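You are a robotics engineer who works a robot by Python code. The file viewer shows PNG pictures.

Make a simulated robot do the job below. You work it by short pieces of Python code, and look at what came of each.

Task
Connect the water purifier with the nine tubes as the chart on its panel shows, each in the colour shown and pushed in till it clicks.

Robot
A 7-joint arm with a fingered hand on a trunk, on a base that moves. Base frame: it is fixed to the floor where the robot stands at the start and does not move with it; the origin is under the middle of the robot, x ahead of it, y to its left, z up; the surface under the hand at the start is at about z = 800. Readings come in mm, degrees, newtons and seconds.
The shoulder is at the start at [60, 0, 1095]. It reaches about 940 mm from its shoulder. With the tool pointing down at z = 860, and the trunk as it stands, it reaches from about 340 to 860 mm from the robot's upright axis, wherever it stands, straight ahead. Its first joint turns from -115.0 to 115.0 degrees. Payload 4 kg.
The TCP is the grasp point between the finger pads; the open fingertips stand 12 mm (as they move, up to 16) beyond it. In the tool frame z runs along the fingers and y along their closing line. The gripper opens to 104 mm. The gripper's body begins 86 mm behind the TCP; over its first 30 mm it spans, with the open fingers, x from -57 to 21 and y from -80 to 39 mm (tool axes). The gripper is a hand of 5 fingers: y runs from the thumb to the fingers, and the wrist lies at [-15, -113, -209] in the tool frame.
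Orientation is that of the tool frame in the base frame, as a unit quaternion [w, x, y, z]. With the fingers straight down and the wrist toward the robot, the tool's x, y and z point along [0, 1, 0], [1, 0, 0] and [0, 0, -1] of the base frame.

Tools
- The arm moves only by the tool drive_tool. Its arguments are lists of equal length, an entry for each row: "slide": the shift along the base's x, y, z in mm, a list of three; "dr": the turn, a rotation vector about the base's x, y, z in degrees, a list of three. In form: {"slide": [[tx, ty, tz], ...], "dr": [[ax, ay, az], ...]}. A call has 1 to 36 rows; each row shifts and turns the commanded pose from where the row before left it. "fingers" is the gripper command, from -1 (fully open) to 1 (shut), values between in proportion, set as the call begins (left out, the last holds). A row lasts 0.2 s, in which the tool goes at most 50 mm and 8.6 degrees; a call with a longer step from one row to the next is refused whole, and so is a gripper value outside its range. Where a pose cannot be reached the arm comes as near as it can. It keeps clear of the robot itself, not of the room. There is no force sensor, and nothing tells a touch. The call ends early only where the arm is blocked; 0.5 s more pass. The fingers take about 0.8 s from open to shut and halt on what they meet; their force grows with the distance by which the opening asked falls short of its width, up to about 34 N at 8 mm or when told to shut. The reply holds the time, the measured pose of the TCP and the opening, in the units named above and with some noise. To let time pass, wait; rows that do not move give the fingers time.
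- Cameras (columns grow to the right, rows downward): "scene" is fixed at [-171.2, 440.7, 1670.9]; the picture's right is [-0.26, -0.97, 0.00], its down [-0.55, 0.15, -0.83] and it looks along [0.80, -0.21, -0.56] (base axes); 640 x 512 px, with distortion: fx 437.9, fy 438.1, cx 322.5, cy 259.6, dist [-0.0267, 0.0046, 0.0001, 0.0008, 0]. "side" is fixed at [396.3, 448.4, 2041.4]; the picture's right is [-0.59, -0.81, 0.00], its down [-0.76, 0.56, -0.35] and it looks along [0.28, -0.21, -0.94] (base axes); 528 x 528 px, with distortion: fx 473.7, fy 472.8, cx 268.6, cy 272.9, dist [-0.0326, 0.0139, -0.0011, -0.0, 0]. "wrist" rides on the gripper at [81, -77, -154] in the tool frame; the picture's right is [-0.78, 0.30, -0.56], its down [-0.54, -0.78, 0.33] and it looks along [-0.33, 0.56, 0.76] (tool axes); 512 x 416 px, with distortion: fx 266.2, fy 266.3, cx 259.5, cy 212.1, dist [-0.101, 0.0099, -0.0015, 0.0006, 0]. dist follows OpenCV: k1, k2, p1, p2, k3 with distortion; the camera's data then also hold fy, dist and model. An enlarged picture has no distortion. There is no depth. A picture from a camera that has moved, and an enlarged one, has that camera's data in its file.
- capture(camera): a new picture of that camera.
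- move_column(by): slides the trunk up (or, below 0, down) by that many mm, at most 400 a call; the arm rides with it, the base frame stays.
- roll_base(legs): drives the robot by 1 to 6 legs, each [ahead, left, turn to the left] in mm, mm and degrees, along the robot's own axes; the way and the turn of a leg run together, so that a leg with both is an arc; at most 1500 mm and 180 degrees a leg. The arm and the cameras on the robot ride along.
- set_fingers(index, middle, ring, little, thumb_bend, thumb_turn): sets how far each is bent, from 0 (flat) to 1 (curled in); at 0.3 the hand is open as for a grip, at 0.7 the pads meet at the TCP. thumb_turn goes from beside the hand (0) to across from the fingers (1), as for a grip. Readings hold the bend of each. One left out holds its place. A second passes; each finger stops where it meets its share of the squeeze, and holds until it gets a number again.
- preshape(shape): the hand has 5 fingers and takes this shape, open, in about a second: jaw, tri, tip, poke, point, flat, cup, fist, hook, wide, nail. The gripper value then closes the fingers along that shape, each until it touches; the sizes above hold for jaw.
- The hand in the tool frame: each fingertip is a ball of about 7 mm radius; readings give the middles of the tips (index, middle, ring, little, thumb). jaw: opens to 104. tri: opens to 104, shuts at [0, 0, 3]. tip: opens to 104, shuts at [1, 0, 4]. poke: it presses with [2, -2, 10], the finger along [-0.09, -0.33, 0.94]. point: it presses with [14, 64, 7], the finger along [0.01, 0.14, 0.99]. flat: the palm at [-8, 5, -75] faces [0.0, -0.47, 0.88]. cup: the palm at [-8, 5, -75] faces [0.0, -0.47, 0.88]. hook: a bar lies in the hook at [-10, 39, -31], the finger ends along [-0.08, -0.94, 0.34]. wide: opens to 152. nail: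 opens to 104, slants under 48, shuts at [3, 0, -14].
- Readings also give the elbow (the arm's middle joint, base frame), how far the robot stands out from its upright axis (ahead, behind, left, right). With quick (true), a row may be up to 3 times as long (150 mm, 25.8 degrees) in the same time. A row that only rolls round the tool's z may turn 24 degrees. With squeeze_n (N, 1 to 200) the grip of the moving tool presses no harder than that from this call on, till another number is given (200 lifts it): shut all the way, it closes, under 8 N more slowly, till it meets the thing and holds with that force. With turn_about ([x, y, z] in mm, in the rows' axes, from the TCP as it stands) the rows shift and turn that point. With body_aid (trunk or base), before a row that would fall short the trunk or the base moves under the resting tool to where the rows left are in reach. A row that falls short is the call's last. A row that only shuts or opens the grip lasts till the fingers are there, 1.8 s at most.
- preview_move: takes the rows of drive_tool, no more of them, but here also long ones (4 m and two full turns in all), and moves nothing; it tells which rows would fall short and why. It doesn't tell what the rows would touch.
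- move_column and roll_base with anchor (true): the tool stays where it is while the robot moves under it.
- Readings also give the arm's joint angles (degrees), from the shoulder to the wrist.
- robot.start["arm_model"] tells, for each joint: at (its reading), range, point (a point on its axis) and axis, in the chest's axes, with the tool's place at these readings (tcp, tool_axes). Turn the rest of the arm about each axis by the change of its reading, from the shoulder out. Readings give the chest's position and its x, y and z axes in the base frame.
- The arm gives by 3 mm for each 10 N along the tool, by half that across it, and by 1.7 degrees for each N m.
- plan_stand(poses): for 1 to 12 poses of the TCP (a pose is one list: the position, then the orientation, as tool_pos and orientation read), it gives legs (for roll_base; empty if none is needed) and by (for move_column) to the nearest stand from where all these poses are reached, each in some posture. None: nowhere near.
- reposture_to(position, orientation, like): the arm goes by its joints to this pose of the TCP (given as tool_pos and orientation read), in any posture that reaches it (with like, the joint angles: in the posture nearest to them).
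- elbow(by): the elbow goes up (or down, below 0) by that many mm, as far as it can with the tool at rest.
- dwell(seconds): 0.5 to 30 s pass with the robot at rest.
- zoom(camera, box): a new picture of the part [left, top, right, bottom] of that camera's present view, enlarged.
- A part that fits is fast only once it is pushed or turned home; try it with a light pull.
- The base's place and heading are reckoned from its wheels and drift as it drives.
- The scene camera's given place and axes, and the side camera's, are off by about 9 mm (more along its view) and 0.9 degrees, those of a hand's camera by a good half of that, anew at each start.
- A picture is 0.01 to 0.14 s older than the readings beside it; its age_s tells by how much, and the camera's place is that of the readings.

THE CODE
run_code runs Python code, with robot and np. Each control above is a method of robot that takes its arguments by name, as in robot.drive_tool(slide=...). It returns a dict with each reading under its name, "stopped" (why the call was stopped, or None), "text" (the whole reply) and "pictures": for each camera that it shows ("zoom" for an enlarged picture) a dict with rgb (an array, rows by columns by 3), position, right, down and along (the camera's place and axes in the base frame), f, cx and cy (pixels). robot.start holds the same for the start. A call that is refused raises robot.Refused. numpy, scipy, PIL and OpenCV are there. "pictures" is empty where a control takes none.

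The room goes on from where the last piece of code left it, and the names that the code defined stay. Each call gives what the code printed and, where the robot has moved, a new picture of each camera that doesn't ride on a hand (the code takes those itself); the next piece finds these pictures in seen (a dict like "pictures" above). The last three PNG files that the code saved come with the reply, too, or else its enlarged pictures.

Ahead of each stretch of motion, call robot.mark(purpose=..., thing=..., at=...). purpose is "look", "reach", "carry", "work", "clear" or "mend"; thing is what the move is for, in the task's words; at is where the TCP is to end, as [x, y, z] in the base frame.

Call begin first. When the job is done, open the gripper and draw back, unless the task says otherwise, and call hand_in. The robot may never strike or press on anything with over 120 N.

Request:
begin()

```text
The code runs in /workdir/runs/start0.
clock: 0.0
tool_pos: [554.4, -9.5, 1415.8]
orientation: [0.0, 0.707, 0.707, 0.0]
width: 103.6
shape: jaw
bend: [0.3, 0.3, 0.3, 0.3, 0.3, 0.97]
fingertips: [[5.6, 58.2, 3.0], [-11.0, 58.9, 3.8], [-27.1, 58.7, -0.1], [-42.7, 57.8, -18.5], [0.4, -59.3, 2.3]]
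joint angles: [7.3, 14.4, 5.7, 42.6, -0.1, 86.1, -2.2]
elbow: [145.0, -11.7, 1435.5]
trunk travel left (down, up): [-675.0, 315.0]
robot x, y, heading: [-1.1, -2.0, -0.0]
stands out: [631.0, 276.0, 276.0, 276.0]
chest position: [1.5, 1.3, 1094.8]
chest axes: [[1.0, 0.0, -0.0012], [0.0, 1.0, -0.0006], [0.0012, 0.0006, 1.0]]
at 0 s; pictures: scene, side
```

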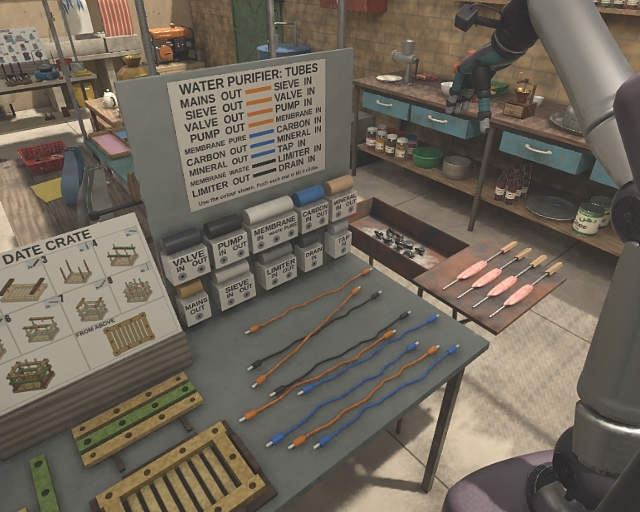

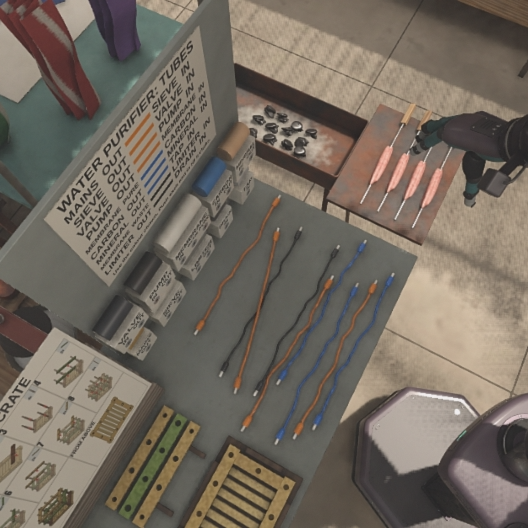

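```python
from PIL import Image
import cv2, json
print(robot.start.keys())
print(robot.start['arm_model'])
print({k:(v if k!='rgb' else v.shape) for k,v in robot.start['pictures']['scene'].items()})
def save(p,name):
    Image.fromarray(np.asarray(p['rgb'] if isinstance(p,dict) else p).astype(np.uint8)).save(name)
z1=robot.zoom(camera='scene',box=[160,50,340,220]); save(z1['pictures']['zoom'],'z1.png')
z2=robot.zoom(camera='scene',box=[155,200,275,330]); save(z2['pictures']['zoom'],'z2.png')
z3=robot.zoom(camera='scene',box=[245,170,365,300]); save(z3['pictures']['zoom'],'z3.png')
print({k:(v if k!='rgb' else v.shape) for k,v in z1['pictures']['zoom'].items()})
```

```text
dict_keys(['stopped', 'text', 'clock', 'tool_pos', 'orientation', 'width', 'shape', 'bend', 'fingertips', 'joint angles', 'elbow', 'trunk travel left (down, up)', 'robot x, y, heading', 'stands out', 'chest position', 'chest axes', 'pictures', 'arm_model'])
{'at': [7.26, 14.42, 5.72, 42.57, -0.09, 86.09, -2.25], 'range': [[-112.0, 112.0], [-18.0, 155.0], [-147.0, 147.0], [2.0, 152.0], [-164.0, 164.0], [-115.0, 115.0], [-172.0, 172.0]], 'point': [[58.8, -0.6, -99.8], [58.7, -0.6, 0.2], [84.5, -4.0, 101.9], [144.8, -11.8, 339.2], [238.5, -16.2, 400.5], [437.6, -25.5, 530.5], [479.8, -25.4, 474.7]], 'axis': [[0.0012, 0.0006, -1.0], [0.1263, 0.992, 0.0007], [0.2459, -0.032, 0.9688], [0.03, 0.9992, 0.0254], [0.8365, -0.039, 0.5466], [0.0309, 0.9992, 0.024], [0.6028, 0.0006, -0.7979]], 'slides': [False, False, False, False, False, False, False], 'tcp': [551.3, -10.3, 321.5], 'tool_axes': [[-0.0004, 1.0, 0.0004], [1.0, 0.0004, 0.0013], [0.0013, 0.0004, -1.0]]}
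{'position': array([-171.2,  440.7, 1670.9]), 'right': array([-0.2571, -0.9664,  0.    ]), 'down': array([-0.5456,  0.1452, -0.8254]), 'along': array([ 0.7976, -0.2122, -0.5646]), 'f': 437.9, 'cx': 322.5, 'cy': 259.6, 'fy': 438.1, 'dist': array([-0.0267,  0.0046,  0.0001,  0.0008,  0.    ]), 'model': 'radial', 'age_s': 0.109, 'rgb': (512, 640, 3)}
{'position': array([-171.2,  440.7, 1670.9]), 'right': array([-0.2571, -0.9664,  0.    ]), 'down': array([-0.5456,  0.1452, -0.8254]), 'along': array([ 0.7976, -0.2122, -0.5646]), 'f': 1303.4, 'cx': 538.3, 'cy': 629.8, 'age_s': 0.109, 'rgb': (512, 640, 3)}
at 0 s; pictures: z1.png, z2.png, z3.png
```

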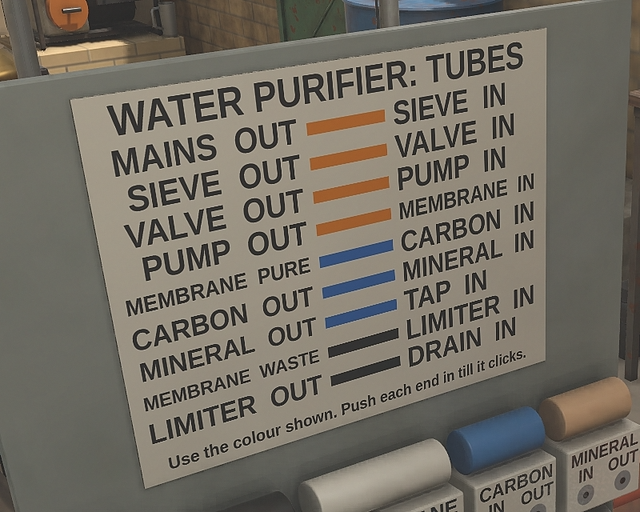

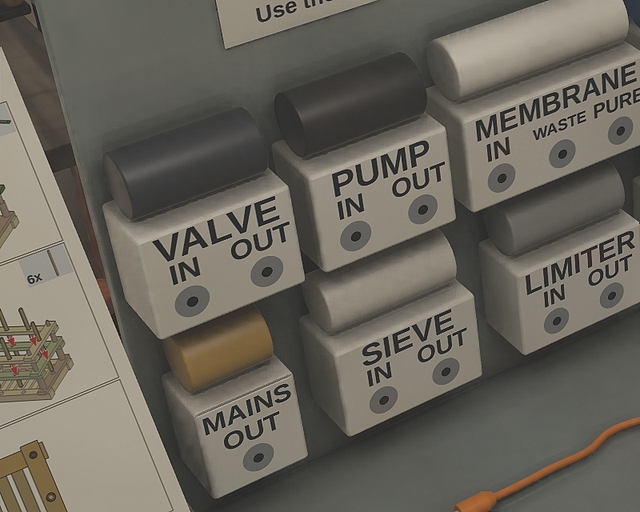

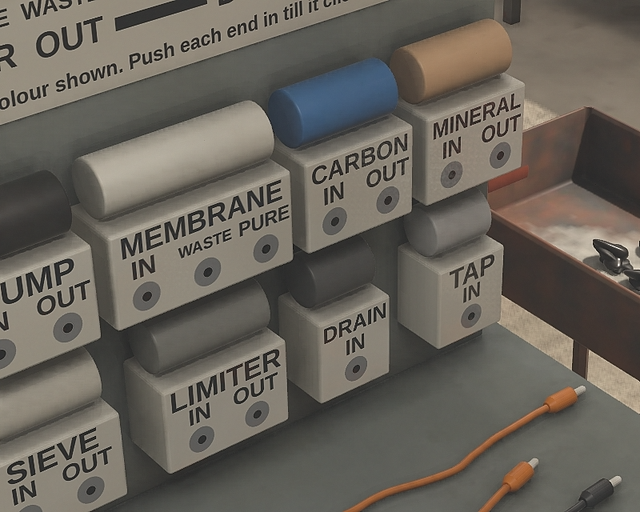

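```python
z4=robot.zoom(camera='scene',box=[230,255,475,455]); save(z4['pictures']['zoom'],'z1.png')
z5=robot.zoom(camera='side',box=[170,180,430,450]); save(z5['pictures']['zoom'],'z2.png')
z6=robot.zoom(camera='side',box=[80,120,320,370]); save(z6['pictures']['zoom'],'z3.png')
print({k:(v if k!='rgb' else v.shape) for k,v in z5['pictures']['zoom'].items()})
```

```text
{'position': array([ 396.3,  448.4, 2041.4]), 'right': array([-0.5925, -0.8056,  0.    ]), 'down': array([-0.7558,  0.5559, -0.3462]), 'along': array([ 0.2789, -0.2051, -0.9382]), 'f': 917.9, 'cx': 202.3, 'cy': 180.8, 'age_s': 0.075, 'rgb': (528, 528, 3)}
at 0 s; pictures: z1.png, z2.png, z3.png
```

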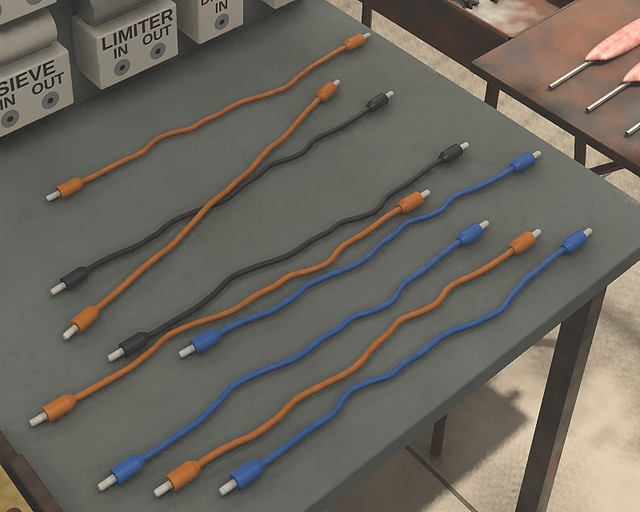

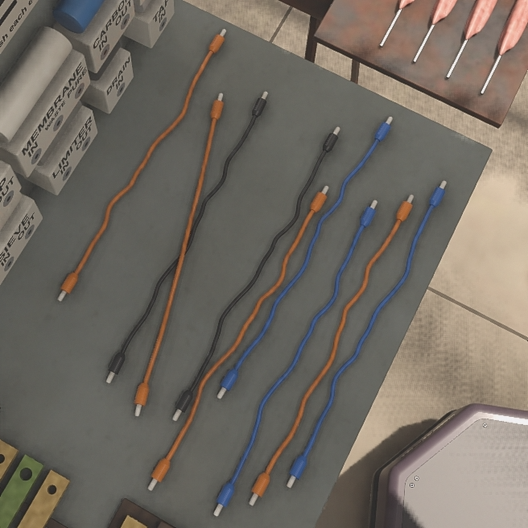

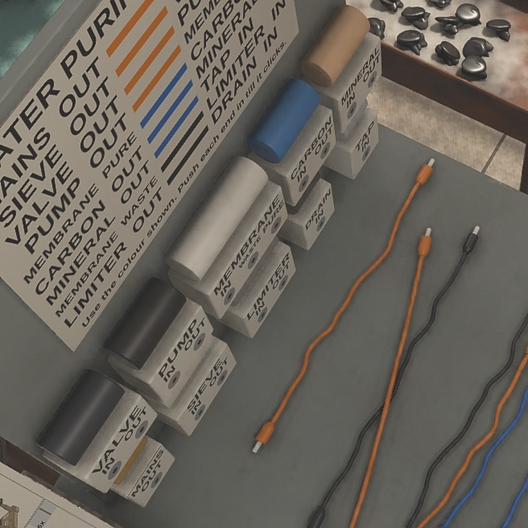

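```python
from scipy.spatial.transform import Rotation as Rot
def ray(p,u,v):
    f=p['f']; fy=p.get('fy',f)
    if 'dist' in p and p['dist'] is not None:
        K=np.array([[f,0,p['cx']],[0,fy,p['cy']],[0,0,1.]])
        x,y=cv2.undistortPoints(np.array([[[u,v]]],float),K,np.array(p['dist'],float))[0,0]
    else:
        x,y=(u-p['cx'])/f,(v-p['cy'])/fy
    d=x*np.array(p['right'])+y*np.array(p['down'])+np.array(p['along'])
    return np.array(p['position'],float),d/np.linalg.norm(d)
def proj(p,X):
    d=np.atleast_2d(np.array(X,float))-p['position']
    x=d@p['right']/(d@p['along']); y=d@p['down']/(d@p['along'])
    if 'dist' in p and p['dist'] is not None:
        k1,k2,p1,p2,k3=p['dist']; r2=x*x+y*y; s=1+k1*r2+k2*r2*r2+k3*r2**3
        x,y=x*s+2*p1*x*y+p2*(r2+2*x*x), y*s+p1*(r2+2*y*y)+2*p2*x*y
    o=np.stack([p['cx']+p['f']*x,p['cy']+p.get('fy',p['f'])*y],-1)
    return o[0] if np.ndim(X)==1 else o
def tri(rays):
    A=np.zeros((3,3));b=np.zeros(3)
    for o,d in rays:
        M=np.eye(3)-np.outer(d,d);A+=M;b+=M@o
    X=np.linalg.solve(A,b)
    return X,[round(float(np.linalg.norm(np.cross(X-o,d))),1) for o,d in rays]
def onz(p,u,v,z):
    o,d=ray(p,u,v); return o+d*(z-o[2])/d[2]
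def onx(p,u,v,x):
    o,d=ray(p,u,v); return o+d*(x-o[0])/d[0]
np.set_printoptions(precision=1,suppress=True,linewidth=160)
S=z4['pictures']['zoom']; D=z5['pictures']['zoom']
pairs={'O1L':((49,199),(60,299)),'O1R':((369,35),(225,30)),'K1L':((53,292),(108,382)),'K1R':((392,93),(266,92)),
'O2L':((66,337),(137,416)),'O2R':((338,80),(221,94)),'K2L':((110,358),(174,420)),'K2R':((468,144),(338,127)),
'O3L':((31,424),(151,489)),'O3R':((429,191),(326,186)),'B1L':((181,355),(219,398)),'B1R':((540,152),(391,117)),
'B2L':((100,488),(216,515)),'B2R':((488,222),(374,201)),'O4L':((156,493),(252,504)),'O4R':((540,231),(411,195)),'B3L':((222,492),(289,487)),'B3R':((591,229),(445,181))}
for k,(a,b) in pairs.items():
    print(k,*tri([ray(S,*a),ray(D,*b)]),onz(S,*a,807),onz(D,*b,807))
P2=z2['pictures']['zoom'];P3=z3['pictures']['zoom'];D6=z6['pictures']['zoom']
for k,(p,a,b) in {'VI':(P2,(192,301),(117,470)),'VO':(P2,(267,271),(137,440)),'PI':(P2,(355,237),(174,380)),'PO':(P2,(422,209),(196,349)),'MI':(P2,(501,178),(229,295))}.items():
    print(k,*tri([ray(p,*a),ray(D6,*b)]))
za=robot.zoom(camera='side',box=[100,270,190,360]); save(za['pictures']['zoom'],'z1.png')
zb=robot.zoom(camera='side',box=[150,210,240,300]); save(zb['pictures']['zoom'],'z2.png')
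zc=robot.zoom(camera='side',box=[190,150,280,240]); save(zc['pictures']['zoom'],'z3.png')
```

```text
O1L [735.5 427.6 821.2] [10.1, 10.1] [750.5 417.1 807. ] [739.7 437.6 807. ]
O1R [932.6  -6.6 821. ] [16.3, 16.3] [952.7 -31.9 807. ] [940.3   5.3 807. ]
K1L [606.1 438.4 818.3] [9.4, 9.4] [616.3 428.9 807. ] [608.2 447.8 807. ]
K1R [814.8   6.3 817.8] [15.8, 15.8] [828.7 -16.5 807. ] [820.5  18.9 807. ]
O2L [547.9 432.9 817.7] [9.1, 9.1] [556.8 423.6 807. ] [549.4 442.  807. ]
O2R [849.7  63.8 823.5] [15.5, 15.5] [870.8  39.8 807. ] [857.5  74.8 807. ]
K2L [515.5 396.6 814.7] [9.5, 9.5] [521.5 386.6 807. ] [516.6 405.9 807. ]
K2R [708.9 -46.1 813.1] [16.4, 16.4] [716.2 -67.7 807. ] [713.1 -31.4 807. ]
O3L [464.2 472.7 813. ] [6.6, 6.6] [468.6 466.3 807. ] [464.5 479.5 807. ]
O3R [648.3  26.7 812.9] [15.5, 15.5] [654.5   7.2 807. ] [652.   40.7 807. ]
B1L [503.1 332.  812.9] [10.1, 10.1] [507.6 321.1 807. ] [504.3 341.7 807. ]
B1R [ 674.8 -119.5  813. ] [16.9, 16.9] [ 681.8 -142.6  807. ] [ 679.4 -104.4  807. ]
B2L [390.2 423.9 808.3] [7.4, 7.4] [391.  416.4 807. ] [390.4 431.3 807. ]
B2R [590.2 -15.7 810.4] [16.5, 16.5] [593.7 -35.6 807. ] [593.9   0.  807. ]
O4L [373.5 379.2 808.4] [7.5, 7.5] [374.3 371.6 807. ] [373.8 386.7 807. ]
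O4R [566.  -64.9 807.9] [16.3, 16.3] [567.1 -83.4 807. ] [569.6 -48.3 807. ]
B3L [361.3 326.9 806.6] [9.3, 9.3] [360.9 317.6 807. ] [362.1 336.2 807. ]
B3R [ 552.7 -117.   810.2] [16.2, 16.2] [ 555.8 -137.5  807. ] [ 556.9 -101.5  807. ]
VI [ 742.6  557.8 1036.7] [6.8, 6.8]
VO [ 755.   517.9 1042.9] [13.5, 13.5]
PI [ 790.8  457.6 1034.6] [9.5, 9.5]
PO [ 803.6  416.2 1040.7] [13.8, 13.8]
MI [ 837.9  356.4 1034.1] [11.2, 11.2]
at 0 s; pictures: z1.png, z2.png, z3.png
```

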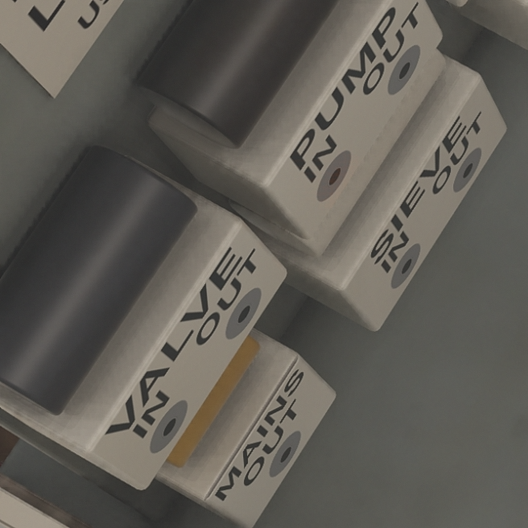

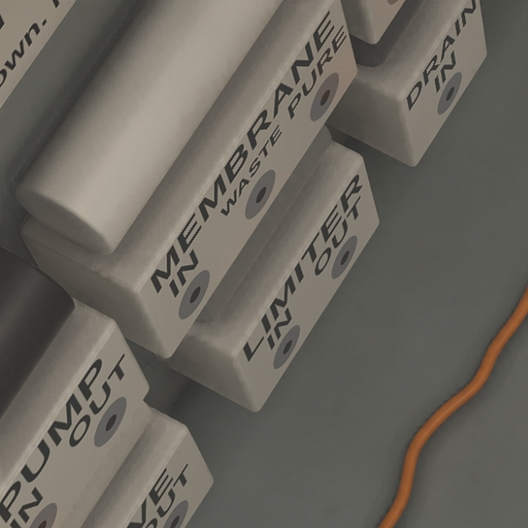

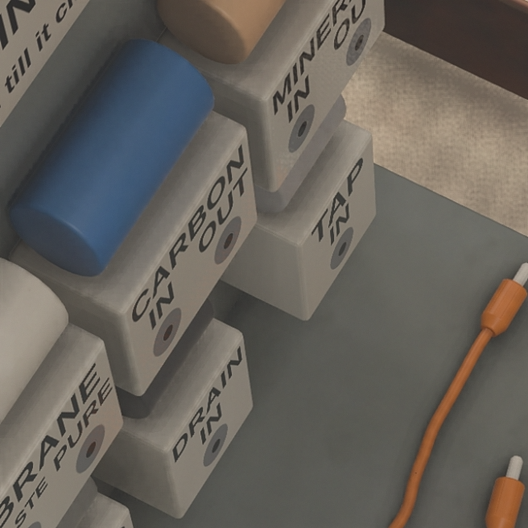

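```python
w0=robot.capture(camera='wrist'); print(w0['text']); W0=w0['pictures']['wrist']
print({k:(v if k!='rgb' else v.shape) for k,v in W0.items()})
save(cv2.resize(W0['rgb'],None,fx=2,fy=2,interpolation=cv2.INTER_CUBIC),'z1.png')
zh=robot.zoom(camera='scene',box=[420,0,560,140]); save(zh['pictures']['zoom'],'z2.png')
zh2=robot.zoom(camera='side',box=[400,90,528,218]); save(zh2['pictures']['zoom'],'z3.png')
```

```text
taken
{'position': array([ 479.2,   73.3, 1568.1]), 'right': array([ 0.3, -0.8,  0.6]), 'down': array([-0.8, -0.5, -0.3]), 'along': array([ 0.6, -0.3, -0.8]), 'f': 266.2, 'cx': 259.5, 'cy': 212.1, 'fy': 266.3, 'dist': array([-0.1,  0. , -0. ,  0. ,  0. ]), 'model': 'radial', 'age_s': 0.048, 'rgb': (416, 512, 3)}
at 0 s; pictures: z1.png, z2.png, z3.png
```

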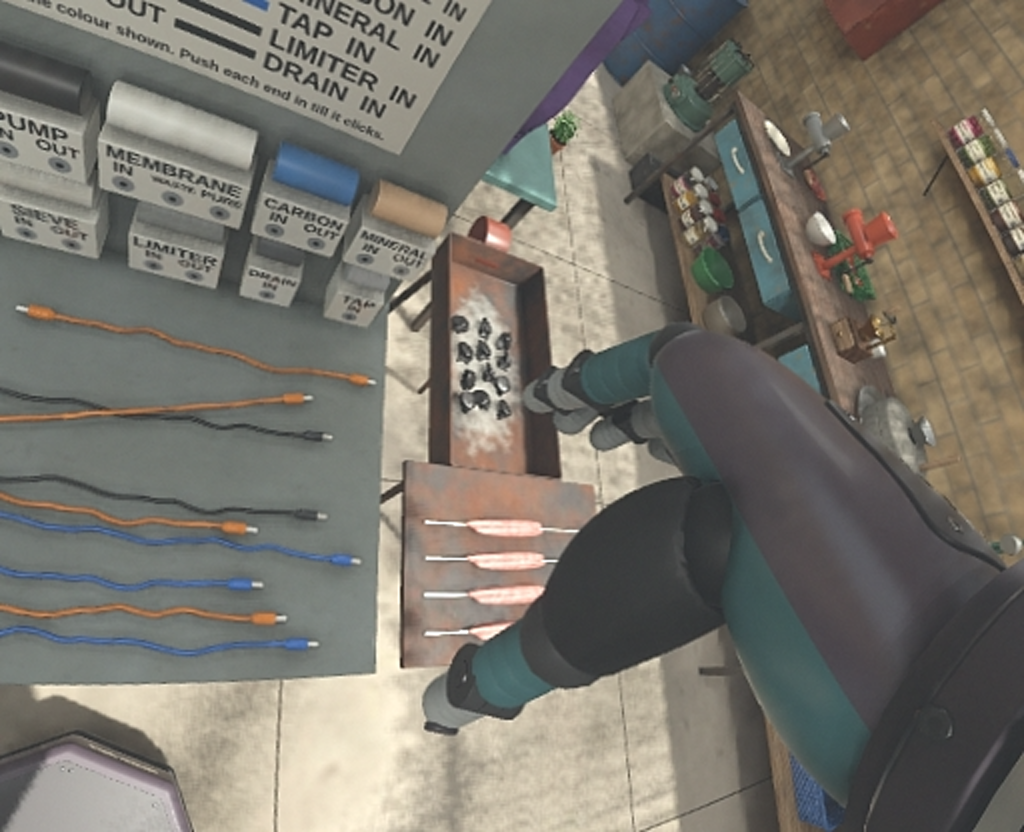

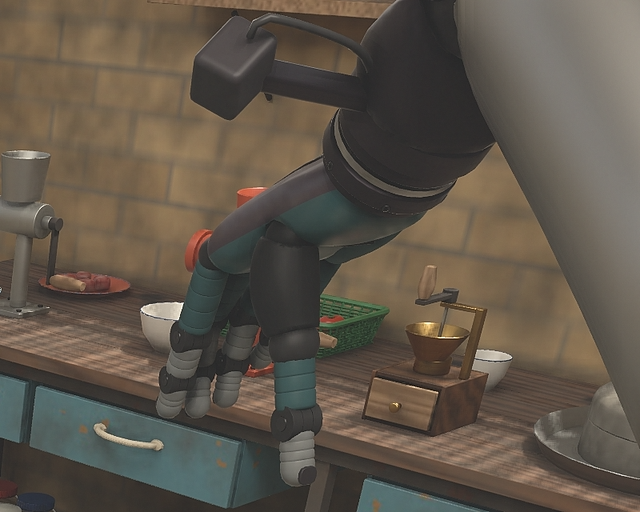

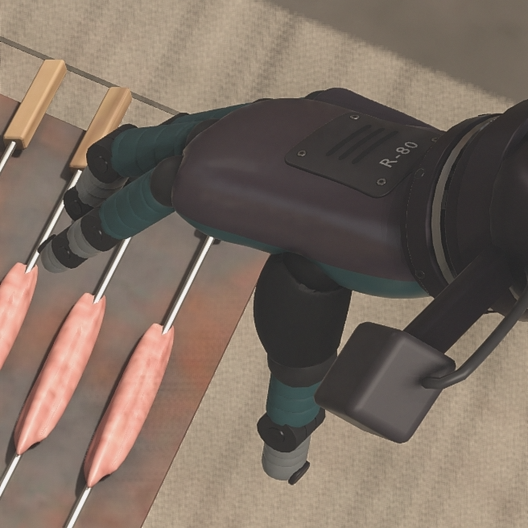

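```python
wa=robot.zoom(camera='wrist',box=[0,40,130,150]); save(wa['pictures']['zoom'],'z1.png')
wb=robot.zoom(camera='wrist',box=[105,70,235,175]); save(wb['pictures']['zoom'],'z2.png')
wc=robot.zoom(camera='wrist',box=[20,170,220,345]); save(wc['pictures']['zoom'],'z3.png')
np.set_printoptions(precision=3)
print({k:(v if k!='rgb' else v.shape) for k,v in wa['pictures']['zoom'].items()})
print({k:v for k,v in w0.items() if k!='pictures'})
def q2R(q): return Rot.from_quat([q[1],q[2],q[3],q[0]]).as_matrix()
def R2q(R):
    q=Rot.from_matrix(R).as_quat(); return [float(q[3]),float(q[0]),float(q[1]),float(q[2])]
st=robot.start
R0=q2R(st['orientation']); p0=np.array(st['tool_pos'])
tips=p0+np.array(st['fingertips'])@R0.T
print(proj(zh['pictures']['zoom'],tips)); print(proj(zh2['pictures']['zoom'],tips)); print(proj(W0,tips)*2+.5)
print(R0.T@(W0['position']-p0),R0.T@W0['right'],R0.T@W0['down'],R0.T@W0['along'])
np.set_printoptions(precision=1)
```

```text
{'position': array([ 479.2,   73.3, 1568.1]), 'right': array([ 0.298, -0.776,  0.556]), 'down': array([-0.777, -0.536, -0.331]), 'along': array([ 0.555, -0.334, -0.762]), 'f': 781.4, 'cx': 903.9, 'cy': 599.6, 'age_s': 0.048, 'rgb': (416, 512, 3)}
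{'stopped': None, 'text': 'taken', 'taken': ''}
[[127.869 435.557]
 [154.203 434.355]
 [181.666 425.197]
 [213.57  389.861]
 [248.717 501.817]]
[[ 76.268 240.611]
 [105.944 219.267]
 [139.873 192.94 ]
 [187.284 144.503]
 [303.024 448.44 ]]
[[551.759 398.087]
 [580.714 419.275]
 [614.125 436.852]
 [671.239 444.479]
 [461.478 702.04 ]]
[  82.8  -75.2 -152.3] [-0.776  0.298 -0.556] [-0.536 -0.777  0.331] [-0.334  0.555  0.762]
at 0 s; pictures: z1.png, z2.png, z3.png
```

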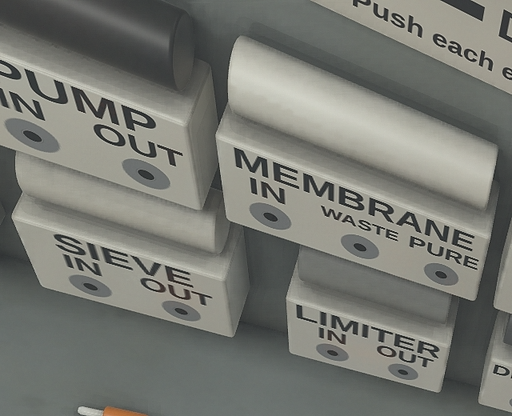

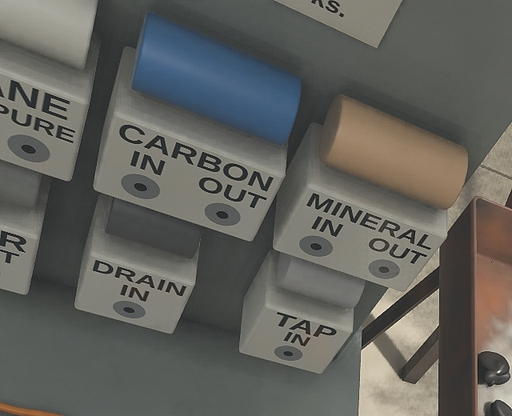

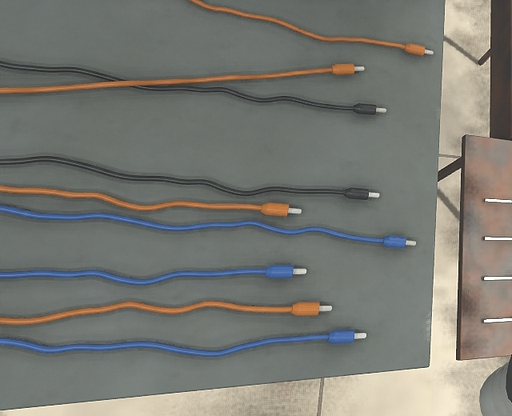

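```python
from scipy import ndimage as ndi
from scipy.optimize import least_squares
def darkc(p,u,v,r=7):
    g=p['rgb'].astype(float).mean(2)
    for it in range(3):
        y,x=np.mgrid[0:g.shape[0],0:g.shape[1]]
        m=(x-u)**2+(y-v)**2<=r*r
        lo=g[m].min(); hi=np.percentile(g[m],70)
        w=np.clip((lo+hi)/2+0.15*(hi-lo)-g,0,None)*m
        u,v=(w*x).sum()/w.sum(),(w*y).sum()/w.sum()
    return float(u),float(v)
Z=lambda r:r['pictures']['zoom']
obs=[] # (cam, pic, name, u, v, sigma_px, pose id)
def addp(cam,p,d,pid=None,r=7,sig=0.7):
    for k,(u,v) in d.items():
        if r: u,v=darkc(p,u,v,r)
        obs.append((cam,p,k,u,v,sig,pid))
addp('scene',P2,{'VI':(192,301),'VO':(267,271),'PI':(355,237),'PO':(422,209),'MI':(501,178),'MW':(562,153),'MP':(621,130),'NO':(258,457),'SI':(384,400),'SO':(446,372),'LI':(556,320),'LO':(611,295)})
addp('scene',P3,{'PO':(67,327),'MI':(146,296),'MW':(207,272),'MP':(265,249),'CI':(335,221),'CO':(388,200),'RI':(452,175),'RO':(500,155),'LI':(202,439),'LO':(257,414),'DI':(356,368),'TI':(471,315),'SO':(91,489)})
addp('side',Z(za),{'VI':(170,426),'VO':(244,314),'PI':(335,175),'PO':(404,69),'NO':(285,455),'SI':(405,265),'SO':(467,170)})
addp('side',Z(zb),{'MI':(195,294),'MW':(261,194),'MP':(325,98),'LI':(287,347),'LO':(345,257),'DI':(450,92),'PO':(110,422)})
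addp('side',Z(zc),{'CI':(168,332),'CO':(229,240),'RI':(302,128),'RO':(359,42),'DI':(216,445),'TI':(342,248),'MP':(91,449)})
addp('wrist',Z(wa),{'PI':(32,136),'PO':(146,174),'MI':(270,216),'MW':(360,247),'MP':(441,274),'SI':(90,286),'SO':(181,310),'LI':(332,352),'LO':(402,372)},0)
addp('wrist',Z(wb),{'MP':(28,149),'CI':(140,186),'CO':(222,214),'RI':(316,246),'RO':(384,269),'DI':(129,310),'TI':(288,353)},0)
for k,(a,b) in pairs.items():
    addp('scene',S,{k:a},r=0,sig=1.5); addp('side',D,{k:b},r=0,sig=1.5)
addp('wrist',Z(wc),{'O1R':(433,52),'O2R':(364,68),'K1R':(386,110),'K2R':(379,195),'O3R':(301,211),'B1R':(416,243),'B2R':(306,271),'O4R':(331,308),'B3R':(366,336)},0,r=0,sig=1.5)
poses={0:(p0,R0)}
known={'th0':(0,np.array(st['fingertips'][4])),'ix0':(0,np.array(st['fingertips'][0])),'md0':(0,np.array(st['fingertips'][1]))}
addp('scene',Z(zh),{'th0':(296,471),'ix0':(169,406),'md0':(197,405)},r=0,sig=4)
addp('side',Z(zh2),{'th0':(282,464),'ix0':(55,256)},r=0,sig=4)
addp('wrist',W0,{'th0':(222,353),'ix0':(270,199)},0,r=0,sig=1.5)
UP=['VI','VO','PI','PO','MI','MW','MP','CI','CO','RI','RO']; LOW=['NO','SI','SO','LI','LO','DI','TI']
def camR(p): return np.stack([p['right'],p['down'],p['along']],1)
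def corr(p,d):
    q=dict(p); Rc=camR(p); q['position']=p['position']+Rc@d[:3]
    Rn=Rc@Rot.from_rotvec(np.radians(d[3:6])).as_matrix()
    q['right'],q['down'],q['along']=Rn.T; return q
def shiftpic(p,pose,d):
    q=dict(p); Rr=Rot.from_rotvec(np.radians(d[3:6])).as_matrix()
    q['position']=pose[0]+Rr@(p['position']-pose[0])+d[:3]
    q['right'],q['down'],q['along']=(Rr@camR(p)).T; return q
CAL={}
def bundle(verbose=True):
    names=sorted({o[2] for o in obs if o[2] not in known and o[2] not in UP+LOW})
    pids=sorted(poses)
    n0=18+6*len(pids)
    x0=np.zeros(n0+5+18+3*len(names))
    x0[n0:n0+5]=[25,900,1035,905,807]
    PN=UP+LOW
    for i,k in enumerate(PN):
        X,_=tri([ray(o[1],o[3],o[4]) for o in obs if o[2]==k]); x0[n0+5+i]=-.426*X[0]+.905*X[1]
    for i,k in enumerate(names):
        x0[n0+23+3*i:n0+26+3*i]=tri([ray(o[1],o[3],o[4]) for o in obs if o[2]==k])[0]
    def unpack(x):
        a,dn,zu,zl,zt=x[n0:n0+5]; n=np.array([np.cos(np.radians(a)),np.sin(np.radians(a)),0]); t=np.array([-n[1],n[0],0])
        P={k:n*dn+t*x[n0+5+i]+[0,0,zu if k in UP else zl] for i,k in enumerate(PN)}
        for i,k in enumerate(names): P[k]=x[n0+23+3*i:n0+26+3*i]
        dp={pid:x[18+6*i:24+6*i] for i,pid in enumerate(pids)}
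        for k,(pid,v) in known.items():
            P[k]=poses[pid][0]+dp[pid][:3]+Rot.from_rotvec(np.radians(dp[pid][3:])).apply(poses[pid][1]@v)
        return P,dp,{'scene':x[0:6],'side':x[6:12],'wrist':x[12:18]}
    def res(x,split=False):
        P,dp,C=unpack(x); r=[]; cache={}
        for cam,p,k,u,v,sig,pid in obs:
            if id(p) not in cache:
                q=corr(p,C[cam])
                if cam=='wrist': q=shiftpic(q,poses[pid],dp[pid])
                cache[id(p)]=q
            r+=list((proj(cache[id(p)],P[k])-[u,v])/sig)
        if split: return np.array(r).reshape(-1,2)
        r+=list(x[0:6]/[7,7,12,.6,.6,.6])+list(x[6:12]/[7,7,12,.6,.6,.6])+list(x[12:18]/[4,4,6,.35,.35,.35])
        for pid in pids: r+=list(dp[pid]/[.7,.7,.7,.12,.12,.12])
        for k in names:
            if k in pairs: r.append((P[k][2]-x[n0+4])/1.5)
        return np.array(r)
    s=least_squares(res,x0,loss='soft_l1',f_scale=2,x_scale='jac')
    P,dp,C=unpack(s.x); CAL.update(C); CAL['P']=P; CAL['g']=s.x[n0:n0+5]; CAL['t']=dict(zip(PN,s.x[n0+5:n0+23])); CAL['dp']=dp
    cov=np.linalg.inv(s.jac.T@s.jac); sd=np.sqrt(np.diag(cov))
    if verbose:
        np.set_printoptions(precision=2)
        print('C',C,'\nsd',sd[:18]); print('geom',CAL['g'],sd[n0:n0+6]); print({k:round(v,1) for k,v in CAL['t'].items()}); print('dp',dp)
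        rr=res(s.x,True); print('rms',np.sqrt((rr**2).mean()))
        for o,r in zip(obs,rr):
            if np.abs(r).max()>2.5: print(o[0],o[2],o[6],r)
        np.set_printoptions(precision=1)
bundle()
a=np.radians(CAL['g'][0]); N=np.array([np.cos(a),np.sin(a),0]); T=np.array([-N[1],N[0],0]); U=np.array([0,0,1.])
M=np.stack([N,T,U],1)
for k in pairs: print(k,CAL['P'][k],CAL['P'][k]@M)
```

```text
C {'scene': array([-3.87,  6.98, 25.53, -0.07, -0.6 , -0.33]), 'side': array([ 1.67, -3.82, -3.81,  0.08,  0.27,  0.11]), 'wrist': array([ 3.94, -0.32,  1.26,  0.03,  0.3 , -0.12])} 
sd [3.94 2.99 6.7  0.15 0.21 0.18 3.02 2.37 5.9  0.11 0.12 0.23 0.87 1.13 1.64 0.19 0.18 0.2 ]
geom [  24.74  916.57 1020.76  881.96  814.46] [0.24 4.09 4.95 6.31 6.59 4.42]
{'VI': np.float64(195.3), 'VO': np.float64(145.8), 'PI': np.float64(83.0), 'PO': np.float64(33.4), 'MI': np.float64(-28.2), 'MW': np.float64(-77.9), 'MP': np.float64(-127.4), 'CI': np.float64(-189.1), 'CO': np.float64(-238.8), 'RI': np.float64(-301.5), 'RO': np.float64(-350.5), 'NO': np.float64(175.8), 'SI': np.float64(81.3), 'SO': np.float64(31.7), 'LI': np.float64(-62.6), 'LO': np.float64(-112.3), 'DI': np.float64(-206.7), 'TI': np.float64(-325.8)}
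dp {0: array([-0.04, -0.  ,  0.06, -0.02, -0.01,  0.  ])}
rms 0.22900844556398706
O1L [738.1 428.9 814.3] [849.8  80.7 814.3]
O1R [938.4  -3.1 814.4] [ 851.  -395.4  814.4]
K1L [607.4 439.1 814.5] [735.4 144.6 814.5]
K1R [818.3  10.5 814.3] [ 747.6 -332.9  814.3]
O2L [549.3 433.3 814.8] [680.2 163.7 814.8]
O2R [856.   65.9 814.7] [ 805.1 -298.3  814.7]
K2L [516.  397.2 814.6] [634.9 144.9 814.6]
K2R [710.1 -39.8 814.3] [ 628.3 -333.3  814.3]
O3L [464.2 472.8 814.5] [619.4 235.2 814.5]
O3R [649.2  32.  814.4] [ 603.  -242.6  814.4]
B1L [503.5 333.5 814.5] [596.8  92.2 814.5]
B1R [ 677.  -112.7  814.4] [ 567.7 -385.7  814.4]
B2L [389.9 424.1 814.5] [531.5 222.  814.5]
B2R [591.1  -9.7 814.2] [ 532.8 -256.1  814.2]
O4L [373.8 380.2 814.7] [498.6 189.  814.7]
O4R [566.3 -56.7 814.2] [ 490.6 -288.5  814.2]
B3L [361.6 328.5 814.6] [465.9 147.1 814.6]
B3R [ 554.4 -109.1  814.6] [ 457.8 -331.1  814.6]
at 0 s; pictures: none, as the robot has not moved
```

```python
SC=robot.start['pictures']['scene']; SD=robot.start['pictures']['side']
def cz(cam,X,half=None,base=None):
    b=base if base is not None else {'scene':SC,'side':SD}[cam]
    u,v=proj(corr(b,CAL[cam]),X); h,w=b['rgb'].shape[:2]
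    hw=half or w/12; hh=hw*h/w
    u=np.clip(u,hw,w-hw); v=np.clip(v,hh,h-hh)
    p=Z(robot.zoom(camera=cam,box=[float(u-hw),float(v-hh),float(u+hw),float(v+hh)]))
    return p
F=lambda n,t,z: M@np.array([n,t,z],float)
pa=cz('side',F(500,160,814)); save(pa,'z1.png')
pb=cz('scene',F(500,160,814)); save(pb,'z2.png')
cS=corr(S,CAL['scene']); cD=corr(D,CAL['side']); cSC=corr(SC,CAL['scene']); cSD=corr(SD,CAL['side'])
for uv in [(489,345),(270,508),(365,245)]: print('edge scene',onz(cSC,*uv,806)@M)
for uv in [(417,257),(290,525)]: print('edge side',onz(cSD,*uv,806)@M)
def onn(p,u,v,n):
    o,d=ray(p,u,v); return (o+d*(n-o@N)/(d@N))@M
def ont(p,u,v,t):
    o,d=ray(p,u,v); return (o+d*(t-o@T)/(d@T))@M
c2=corr(P2,CAL['scene']); c3=corr(P3,CAL['scene'])
for nm,uv in {'valve TL':(137,246),'valve BL':(164,338),'valve TR':(288,190),'mains TL':(195,406),'mains BL':(215,498),'mains BR':(307,457)}.items(): print(nm,onn(c2,*uv,916.5))
print('valve back',ont(c2,103,207,220),ont(c2,165,375,207))
for uv in [(125,405),(185,335),(205,402),(75,470),(0,460),(133,212)]: print('crate',onz(cSC,*uv,815)@M)
```

```text
edge scene [ 411.3 -401.3  806. ]
edge scene [424.8 284.8 806. ]
edge scene [ 979.1 -486.3  806. ]
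edge side [ 418. -412.  806.]
edge side [415.6 364.6 806. ]
valve TL [ 916.5  219.8 1072.7]
valve BL [ 916.5  217.2 1002.8]
valve TR [ 916.5  122.5 1072.4]
mains TL [916.5 208.3 943.8]
mains BL [916.5 209.5 865.2]
mains BR [916.5 142.8 863.7]
valve back [ 966.3  220.  1074.8] [970.1 207.  934.6]
crate [820.5 419.5 815. ]
crate [947.  214.5 815. ]
crate [713.4 271.9 815. ]
crate [726.3 552.1 815. ]
crate [845.2 668.7 815. ]
crate [1740.3   79.8  815. ]
at 0 s; pictures: z1.png, z2.png
```

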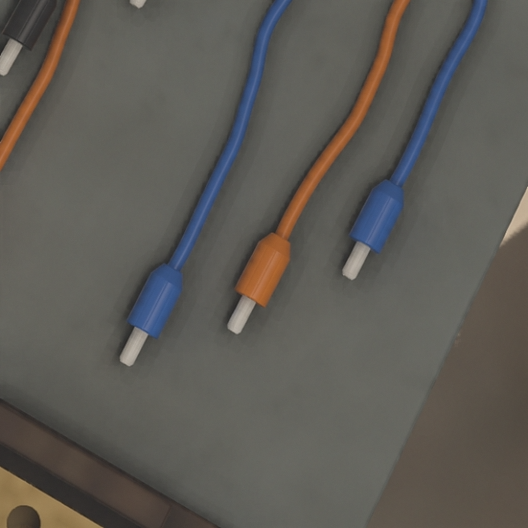

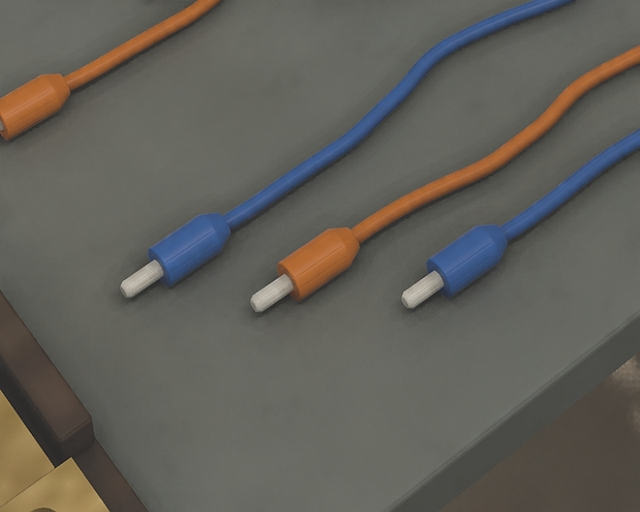

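```python
ps=Z(robot.zoom(camera='scene',box=[0,190,280,414])); save(ps,'z1.png')
pd=Z(robot.zoom(camera='side',box=[0,280,248,528])); save(pd,'z2.png')
cpa=corr(pa,CAL['side'])
for a_,b_ in [((233,332),(250,299)),((250,299),(277,246)),((277,246),(282,236)),((235,292),(266,307))]:
    print(np.linalg.norm(onz(cpa,*a_,814)-onz(cpa,*b_,814)))
```

```text
14.904383857331238
24.120018928371486
4.5658945282868375
14.109356483677853
at 0 s; pictures: z1.png, z2.png
```

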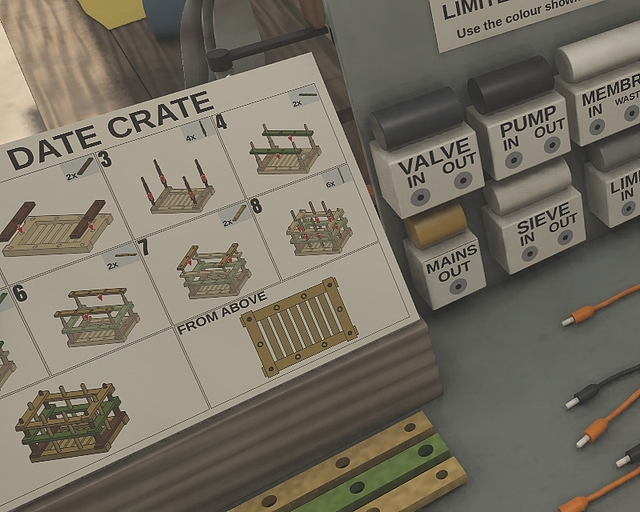

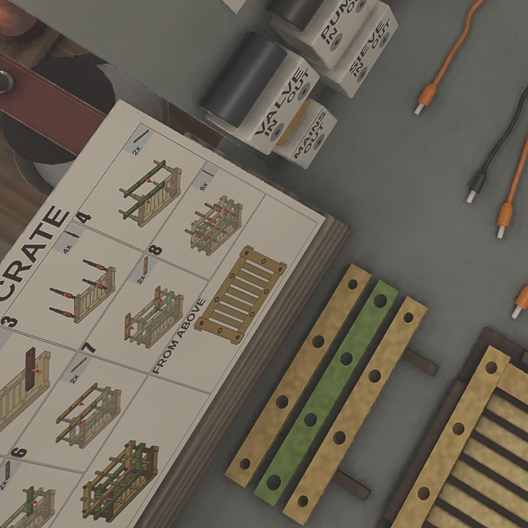

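```python
cs=corr(ps,CAL['scene']); cd=corr(pd,CAL['side'])
for nm,a_,b_ in [('TR',(311,52),(121,100)),('BR',(418,319),(327,217)),('base',(441,392),(349,224)),('slat',(467,478),(426,303)),('slat2',(421,411),(352,264))]:
    X,e=tri([ray(cs,*a_),ray(cd,*b_)]); print(nm,X@M,e)
AM=robot.start['arm_model']
q0=np.array(AM['at']); JP=np.array(AM['point']); JA=np.array(AM['axis']); JA/=np.linalg.norm(JA,axis=1)[:,None]; RNG=np.array(AM['range'])
TC=np.array(AM['tcp']); TA=np.array(AM['tool_axes']).T
def rodr(a,th):
    K=np.array([[0,-a[2],a[1]],[a[2],0,-a[0]],[-a[1],a[0],0]]); return np.eye(3)+np.sin(th)*K+(1-np.cos(th))*K@K
def fk(q,full=False):
    R=np.eye(3); p=np.zeros(3); pts=[]; axs=[]
    for i in range(7):
        pts.append(R@JP[i]+p); axs.append(R@JA[i])
        Ri=rodr(JA[i],np.radians(q[i]-q0[i])); p=p+R@(JP[i]-Ri@JP[i]); R=R@Ri
    if full: return R@TC+p,R@TA,np.array(pts),np.array(axs)
    return R@TC+p,R@TA
def ik(p,R,qi,it=60,qpref=None):
    q=np.array(qi,float)
    for k in range(it):
        pp,RR,pts,axs=fk(q,True)
        e=np.r_[(p-pp)/300,Rot.from_matrix(R@RR.T).as_rotvec()]
        J=np.concatenate([np.cross(axs,pp-pts).T/300,axs.T])
        Ji=J.T@np.linalg.inv(J@J.T+1e-3*np.eye(6))
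        mid=RNG.mean(1); hr=(RNG[:,1]-RNG[:,0])/2
        g=-0.08*((q-mid)/hr)**5 if k<it-10 else np.zeros(7)
        dq=Ji@e+(np.eye(7)-Ji@J)@g
        dq*=min(1,0.3/(np.abs(dq).max()+1e-9))
        q=np.clip(q+np.degrees(dq),RNG[:,0],RNG[:,1])
    pp,RR=fk(q)
    return q,np.linalg.norm(p-pp),np.degrees(np.linalg.norm(Rot.from_matrix(R@RR.T).as_rotvec()))
def toolR(az,th,side=1):
    # plug axis azimuth az (deg from panel normal, left +), tilt th; side=1: pin toward +x, -1: pin toward -x ; table frame
    a=np.array([np.cos(np.radians(az)),np.sin(np.radians(az)),0]); c,s=np.cos(np.radians(th)),np.sin(np.radians(th))
    z=s*a-c*U; x=side*(c*a+s*U); return np.stack([x,np.cross(z,x),z],1)
def test(stand,seq):
    n,t,hd,h=stand; Rb=Rot.from_euler('z',hd,degrees=True).as_matrix(); q=q0.copy()
    for nm,p,R in seq:
        q,e1,e2=ik(Rb.T@(np.array(p)-[n,t,h]),Rb.T@R,q); el=Rb@fk(q,True)[2][3]+[n,t,h]
        print(nm,q.round(),round(e1),round(e2),'elbow',el.round())
seq=[('O1L',(850,53,814),toolR(90,30)),('NO',(900,176,882),toolR(0,30)),('VI',(900,195,1021),toolR(0,30)),('B3L',(466,120,814),toolR(90,30)),('CO',(900,-239,1021),toolR(0,30)),('TI',(900,-326,882),toolR(0,30)),('RO',(900,-350,1021),toolR(0,30)),
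('mid',(750,-250,900),toolR(-45,30)),('K2R',(628,-300,814),toolR(-90,30)),('O4R',(520,-200,814),toolR(-100,30)),('x',(520,-100,814),toolR(-135,30))]
test((125,20,0,1150),seq)
```

```text
TR [ 998.2  245.3 1180. ] [0.0, 0.0]
BR [849.6 245.4 922.1] [1.7, 1.7]
base [853.1 239.7 802.7] [1.4, 1.4]
slat [720.  272.4 811.3] [0.8, 0.8]
slat2 [817.7 276.  828.2] [0.3, 0.3]
O1L [ 27.  78.  33.  67.  32.  13. -46.] 0 0 elbow [ 488. -136. 1224.]
NO [-13.  84.  39.  37.  90. -77. -28.] 0 0 elbow [ 523.   95. 1188.]
VI [-14.  72.  41.  36.  95. -85. -37.] 0 0 elbow [ 507.  101. 1256.]
B3L [ 36.  69.  23. 141. -25. -53.  -2.] 0 0 elbow [ 448. -173. 1275.]
CO [ 22.  59.  19.  56. 112. -47. -56.] 0 0 elbow [ 461.  -95. 1330.]
TI [ 30.  78.  25.  44.  98. -39. -54.] 0 0 elbow [ 480. -154. 1221.]
RO [ 37.  70.  41.  42.  98. -50. -70.] 0 0 elbow [ 446. -177. 1272.]
mid [ 27.  67.  30.  69. 100. -77.  -6.] 0 0 elbow [ 471. -129. 1284.]
K2R [ 34.  81.  30.  57. 116. -92.  17.] 0 0 elbow [ 469. -176. 1207.]
O4R [ 40.  73.  36.  86. 121. -87.  44.] 0 0 elbow [ 441. -195. 1252.]
x [ 46.  84.  53.  80. 132. -94.  75.] 0 0 elbow [ 427. -230. 1186.]
at 0 s; pictures: none, as the robot has not moved
```

```python
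ps=Z(robot.zoom(camera='scene',box=[340,200,640,512])); save(ps,'z1.png')
pd=Z(robot.zoom(camera='side',box=[300,300,528,528])); save(pd,'z2.png')
r=robot.preview_move(slide=[[100,100,-300]],dr=[[0,0,10]]); print(r)
for stand in [(150,0,0,1200),(170,0,0,1230),(170,-30,0,1200)]:
    print(stand); test(stand,seq)
```

```text
{'stopped': None, 'text': 'every row is in reach\nfingertips at the last pose, as now bent (base frame): [[709.0, 106.0, 1113.0], [713.0, 90.0, 1112.0], [716.0, 73.0, 1116.0], [717.0, 58.0, 1135.0], [595.0, 80.0, 1114.0]]', 'every row is in reach': '', 'fingertips at the last pose, as now bent (base frame)': [[709.0, 106.0, 1113.0], [713.0, 90.0, 1112.0], [716.0, 73.0, 1116.0], [717.0, 58.0, 1135.0], [595.0, 80.0, 1114.0]], 'pictures': {}}
(150, 0, 0, 1200)
O1L [ 30.  85.  40.  70.  26.   5. -49.] 0 0 elbow [ 510. -176. 1230.]
NO [-11.  91.  53.  39.  74. -81. -22.] 0 0 elbow [ 552.   65. 1194.]
VI [-12.  76.  49.  43.  85. -87. -28.] 0 0 elbow [ 541.   72. 1284.]
B3L [ 27.  81.  16. 137. -26. -65.  -1.] 0 0 elbow [ 518. -156. 1252.]
CO [ 20.  58.  14.  66. 107. -41. -44.] 0 0 elbow [ 489. -101. 1384.]
TI [ 27.  78.  16.  52.  94. -34. -40.] 0 0 elbow [ 513. -158. 1272.]
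RO [ 36.  66.  31.  55.  97. -43. -56.] 0 0 elbow [ 468. -189. 1341.]
mid [ 24.  69.  25.  74. 101. -73.   1.] 0 0 elbow [ 507. -135. 1324.]
K2R [ 34.  84.  29.  61. 115. -87.  23.] 0 0 elbow [ 496. -197. 1237.]
O4R [ 39.  79.  35.  88. 118. -83.  49.] 0 0 elbow [ 475. -218. 1267.]
x [ 46.  90.  52.  82. 127. -89.  78.] 0 0 elbow [ 453. -251. 1201.]
(170, 0, 0, 1230)
O1L [ 34.  90.  43.  72.  23.   2. -52.] 0 0 elbow [ 520. -194. 1231.]
NO [ -8.  96.  62.  44.  63. -85. -19.] 0 0 elbow [ 574.   45. 1195.]
VI [ -9.  78.  54.  50.  80. -89. -22.] 0 0 elbow [ 567.   55. 1302.]
B3L [ 25.  89.  13. 134. -28. -71.  -1.] 0 0 elbow [ 546. -148. 1238.]
CO [ 19.  58.  11.  71. 103. -38. -36.] 0 0 elbow [ 511.  -98. 1413.]
TI [ 26.  79.  10.  56.  91. -30. -31.] 0 0 elbow [ 537. -151. 1298.]
RO [ 35.  65.  24.  61.  96. -38. -49.] 0 0 elbow [ 488. -184. 1377.]
mid [ 23.  71.  21.  77. 101. -69.   6.] 0 0 elbow [ 532. -131. 1346.]
K2R [ 35.  86.  28.  63. 114. -84.  25.] 0 0 elbow [ 514. -201. 1253.]
O4R [ 40.  82.  33.  89. 115. -80.  51.] 0 0 elbow [ 495. -222. 1277.]
x [ 47.  93.  50.  83. 125. -86.  78.] 0 0 elbow [ 468. -256. 1213.]
(170, -30, 0, 1200)
O1L [ 31.  85.  42.  76.  21.  -1. -45.] 0 0 elbow [ 529. -208. 1230.]
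NO [-13.  91.  52.  41.  75. -83. -19.] 0 0 elbow [ 569.   51. 1198.]
VI [-16.  75.  47.  44.  88. -89. -25.] 0 0 elbow [ 555.   60. 1289.]
B3L [ 14.  84.  15. 138. -19. -75.   4.] 0 0 elbow [ 567. -113. 1239.]
CO [ 16.  54.  10.  73. 107. -40. -37.] 0 0 elbow [ 502. -109. 1404.]
TI [ 23.  73.   9.  62.  93. -32. -29.] 0 0 elbow [ 537. -162. 1300.]
RO [ 33.  60.  24.  65.  99. -40. -48.] 0 0 elbow [ 484. -197. 1373.]
mid [ 20.  66.  22.  80. 104. -71.   6.] 0 0 elbow [ 529. -143. 1341.]
K2R [ 33.  81.  28.  69. 117. -84.  29.] 0 0 elbow [ 518. -221. 1254.]
O4R [ 38.  78.  35.  94. 118. -81.  55.] 0 0 elbow [ 499. -241. 1271.]
x [ 46.  90.  53.  87. 127. -86.  83.] 0 0 elbow [ 474. -280. 1200.]
at 0 s; pictures: scene, side, z1.png, z2.png
```

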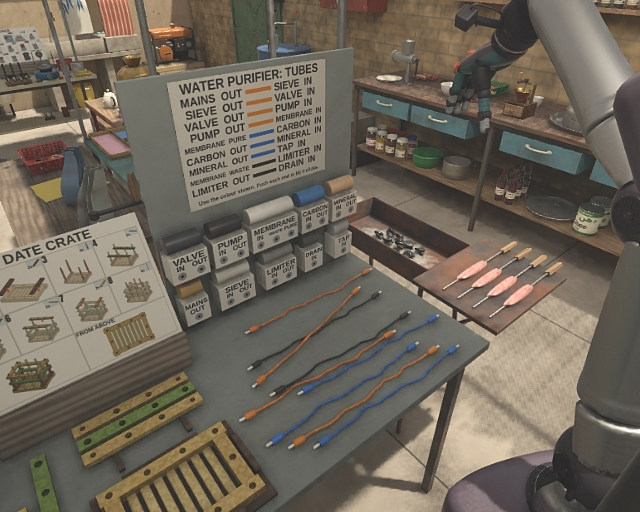

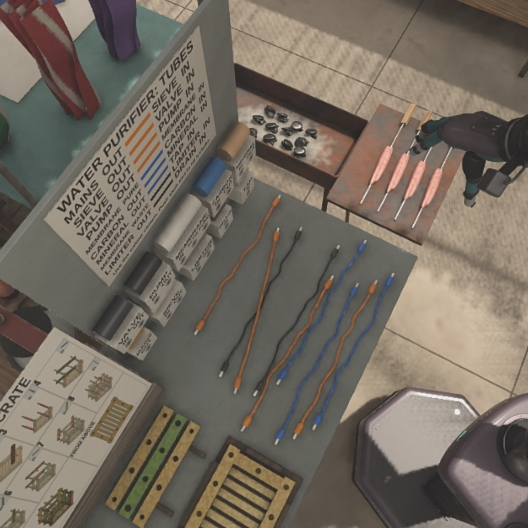

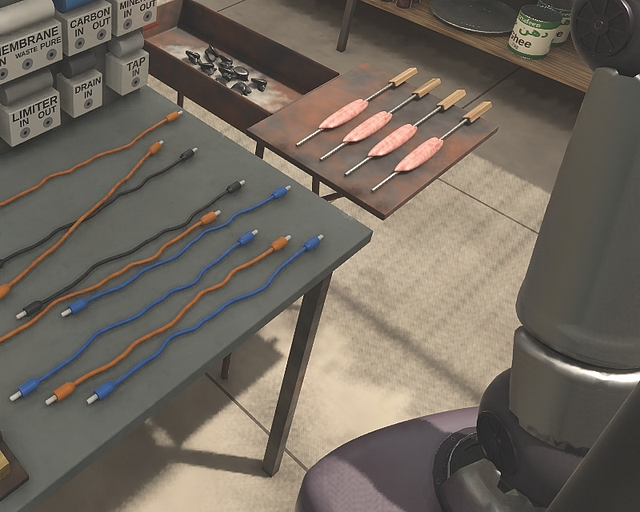

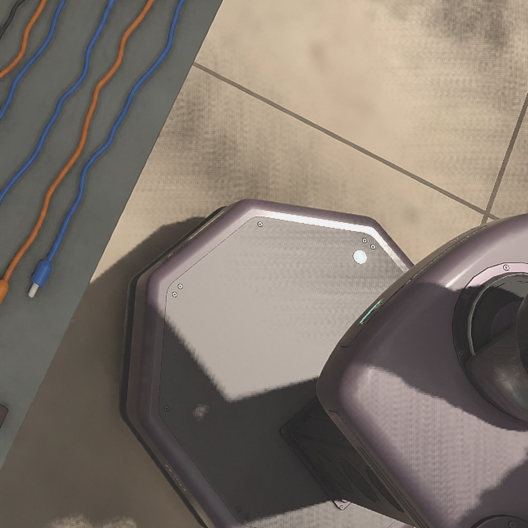

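```python
CAMP=np.array([82.8,-75.2,-152.3]); CAMR=R0.T@camR(W0)
import itertools
def overlay(p,cam,p_t,R_t,h=(17,17,17),back=17):
    q=corr(p,CAL[cam]); im=np.ascontiguousarray(p['rgb']).copy()
    c=CAMP-back*CAMR[:,2]
    V=[c+CAMR@(np.array(s)*h) for s in itertools.product([-1,1],repeat=3)]
    uv=proj(q,p_t+np.array(V)@R_t.T)
    for i in range(8):
        for j in range(i):
            if bin(i^j).count('1')==1: cv2.line(im,tuple(uv[i].round().astype(int)),tuple(uv[j].round().astype(int)),(0,255,0),1)
    Wp=p_t+R_t@np.array([-15,-113,-209.]); u=proj(q,Wp); d=(Wp-q['position'])@q['along']
    cv2.circle(im,tuple(u.round().astype(int)),int(50*q['f']/d),(255,255,0),1)
    return im
pp=Z(robot.zoom(camera='scene',box=[430,0,640,168]))
save(overlay(Z(zh),'scene',p0,R0),'z1.png'); save(overlay(Z(zh2),'side',p0,R0),'z2.png'); save(overlay(pp,'scene',p0,R0),'z3.png')
```

```text
at 0 s; pictures: z1.png, z2.png, z3.png
```

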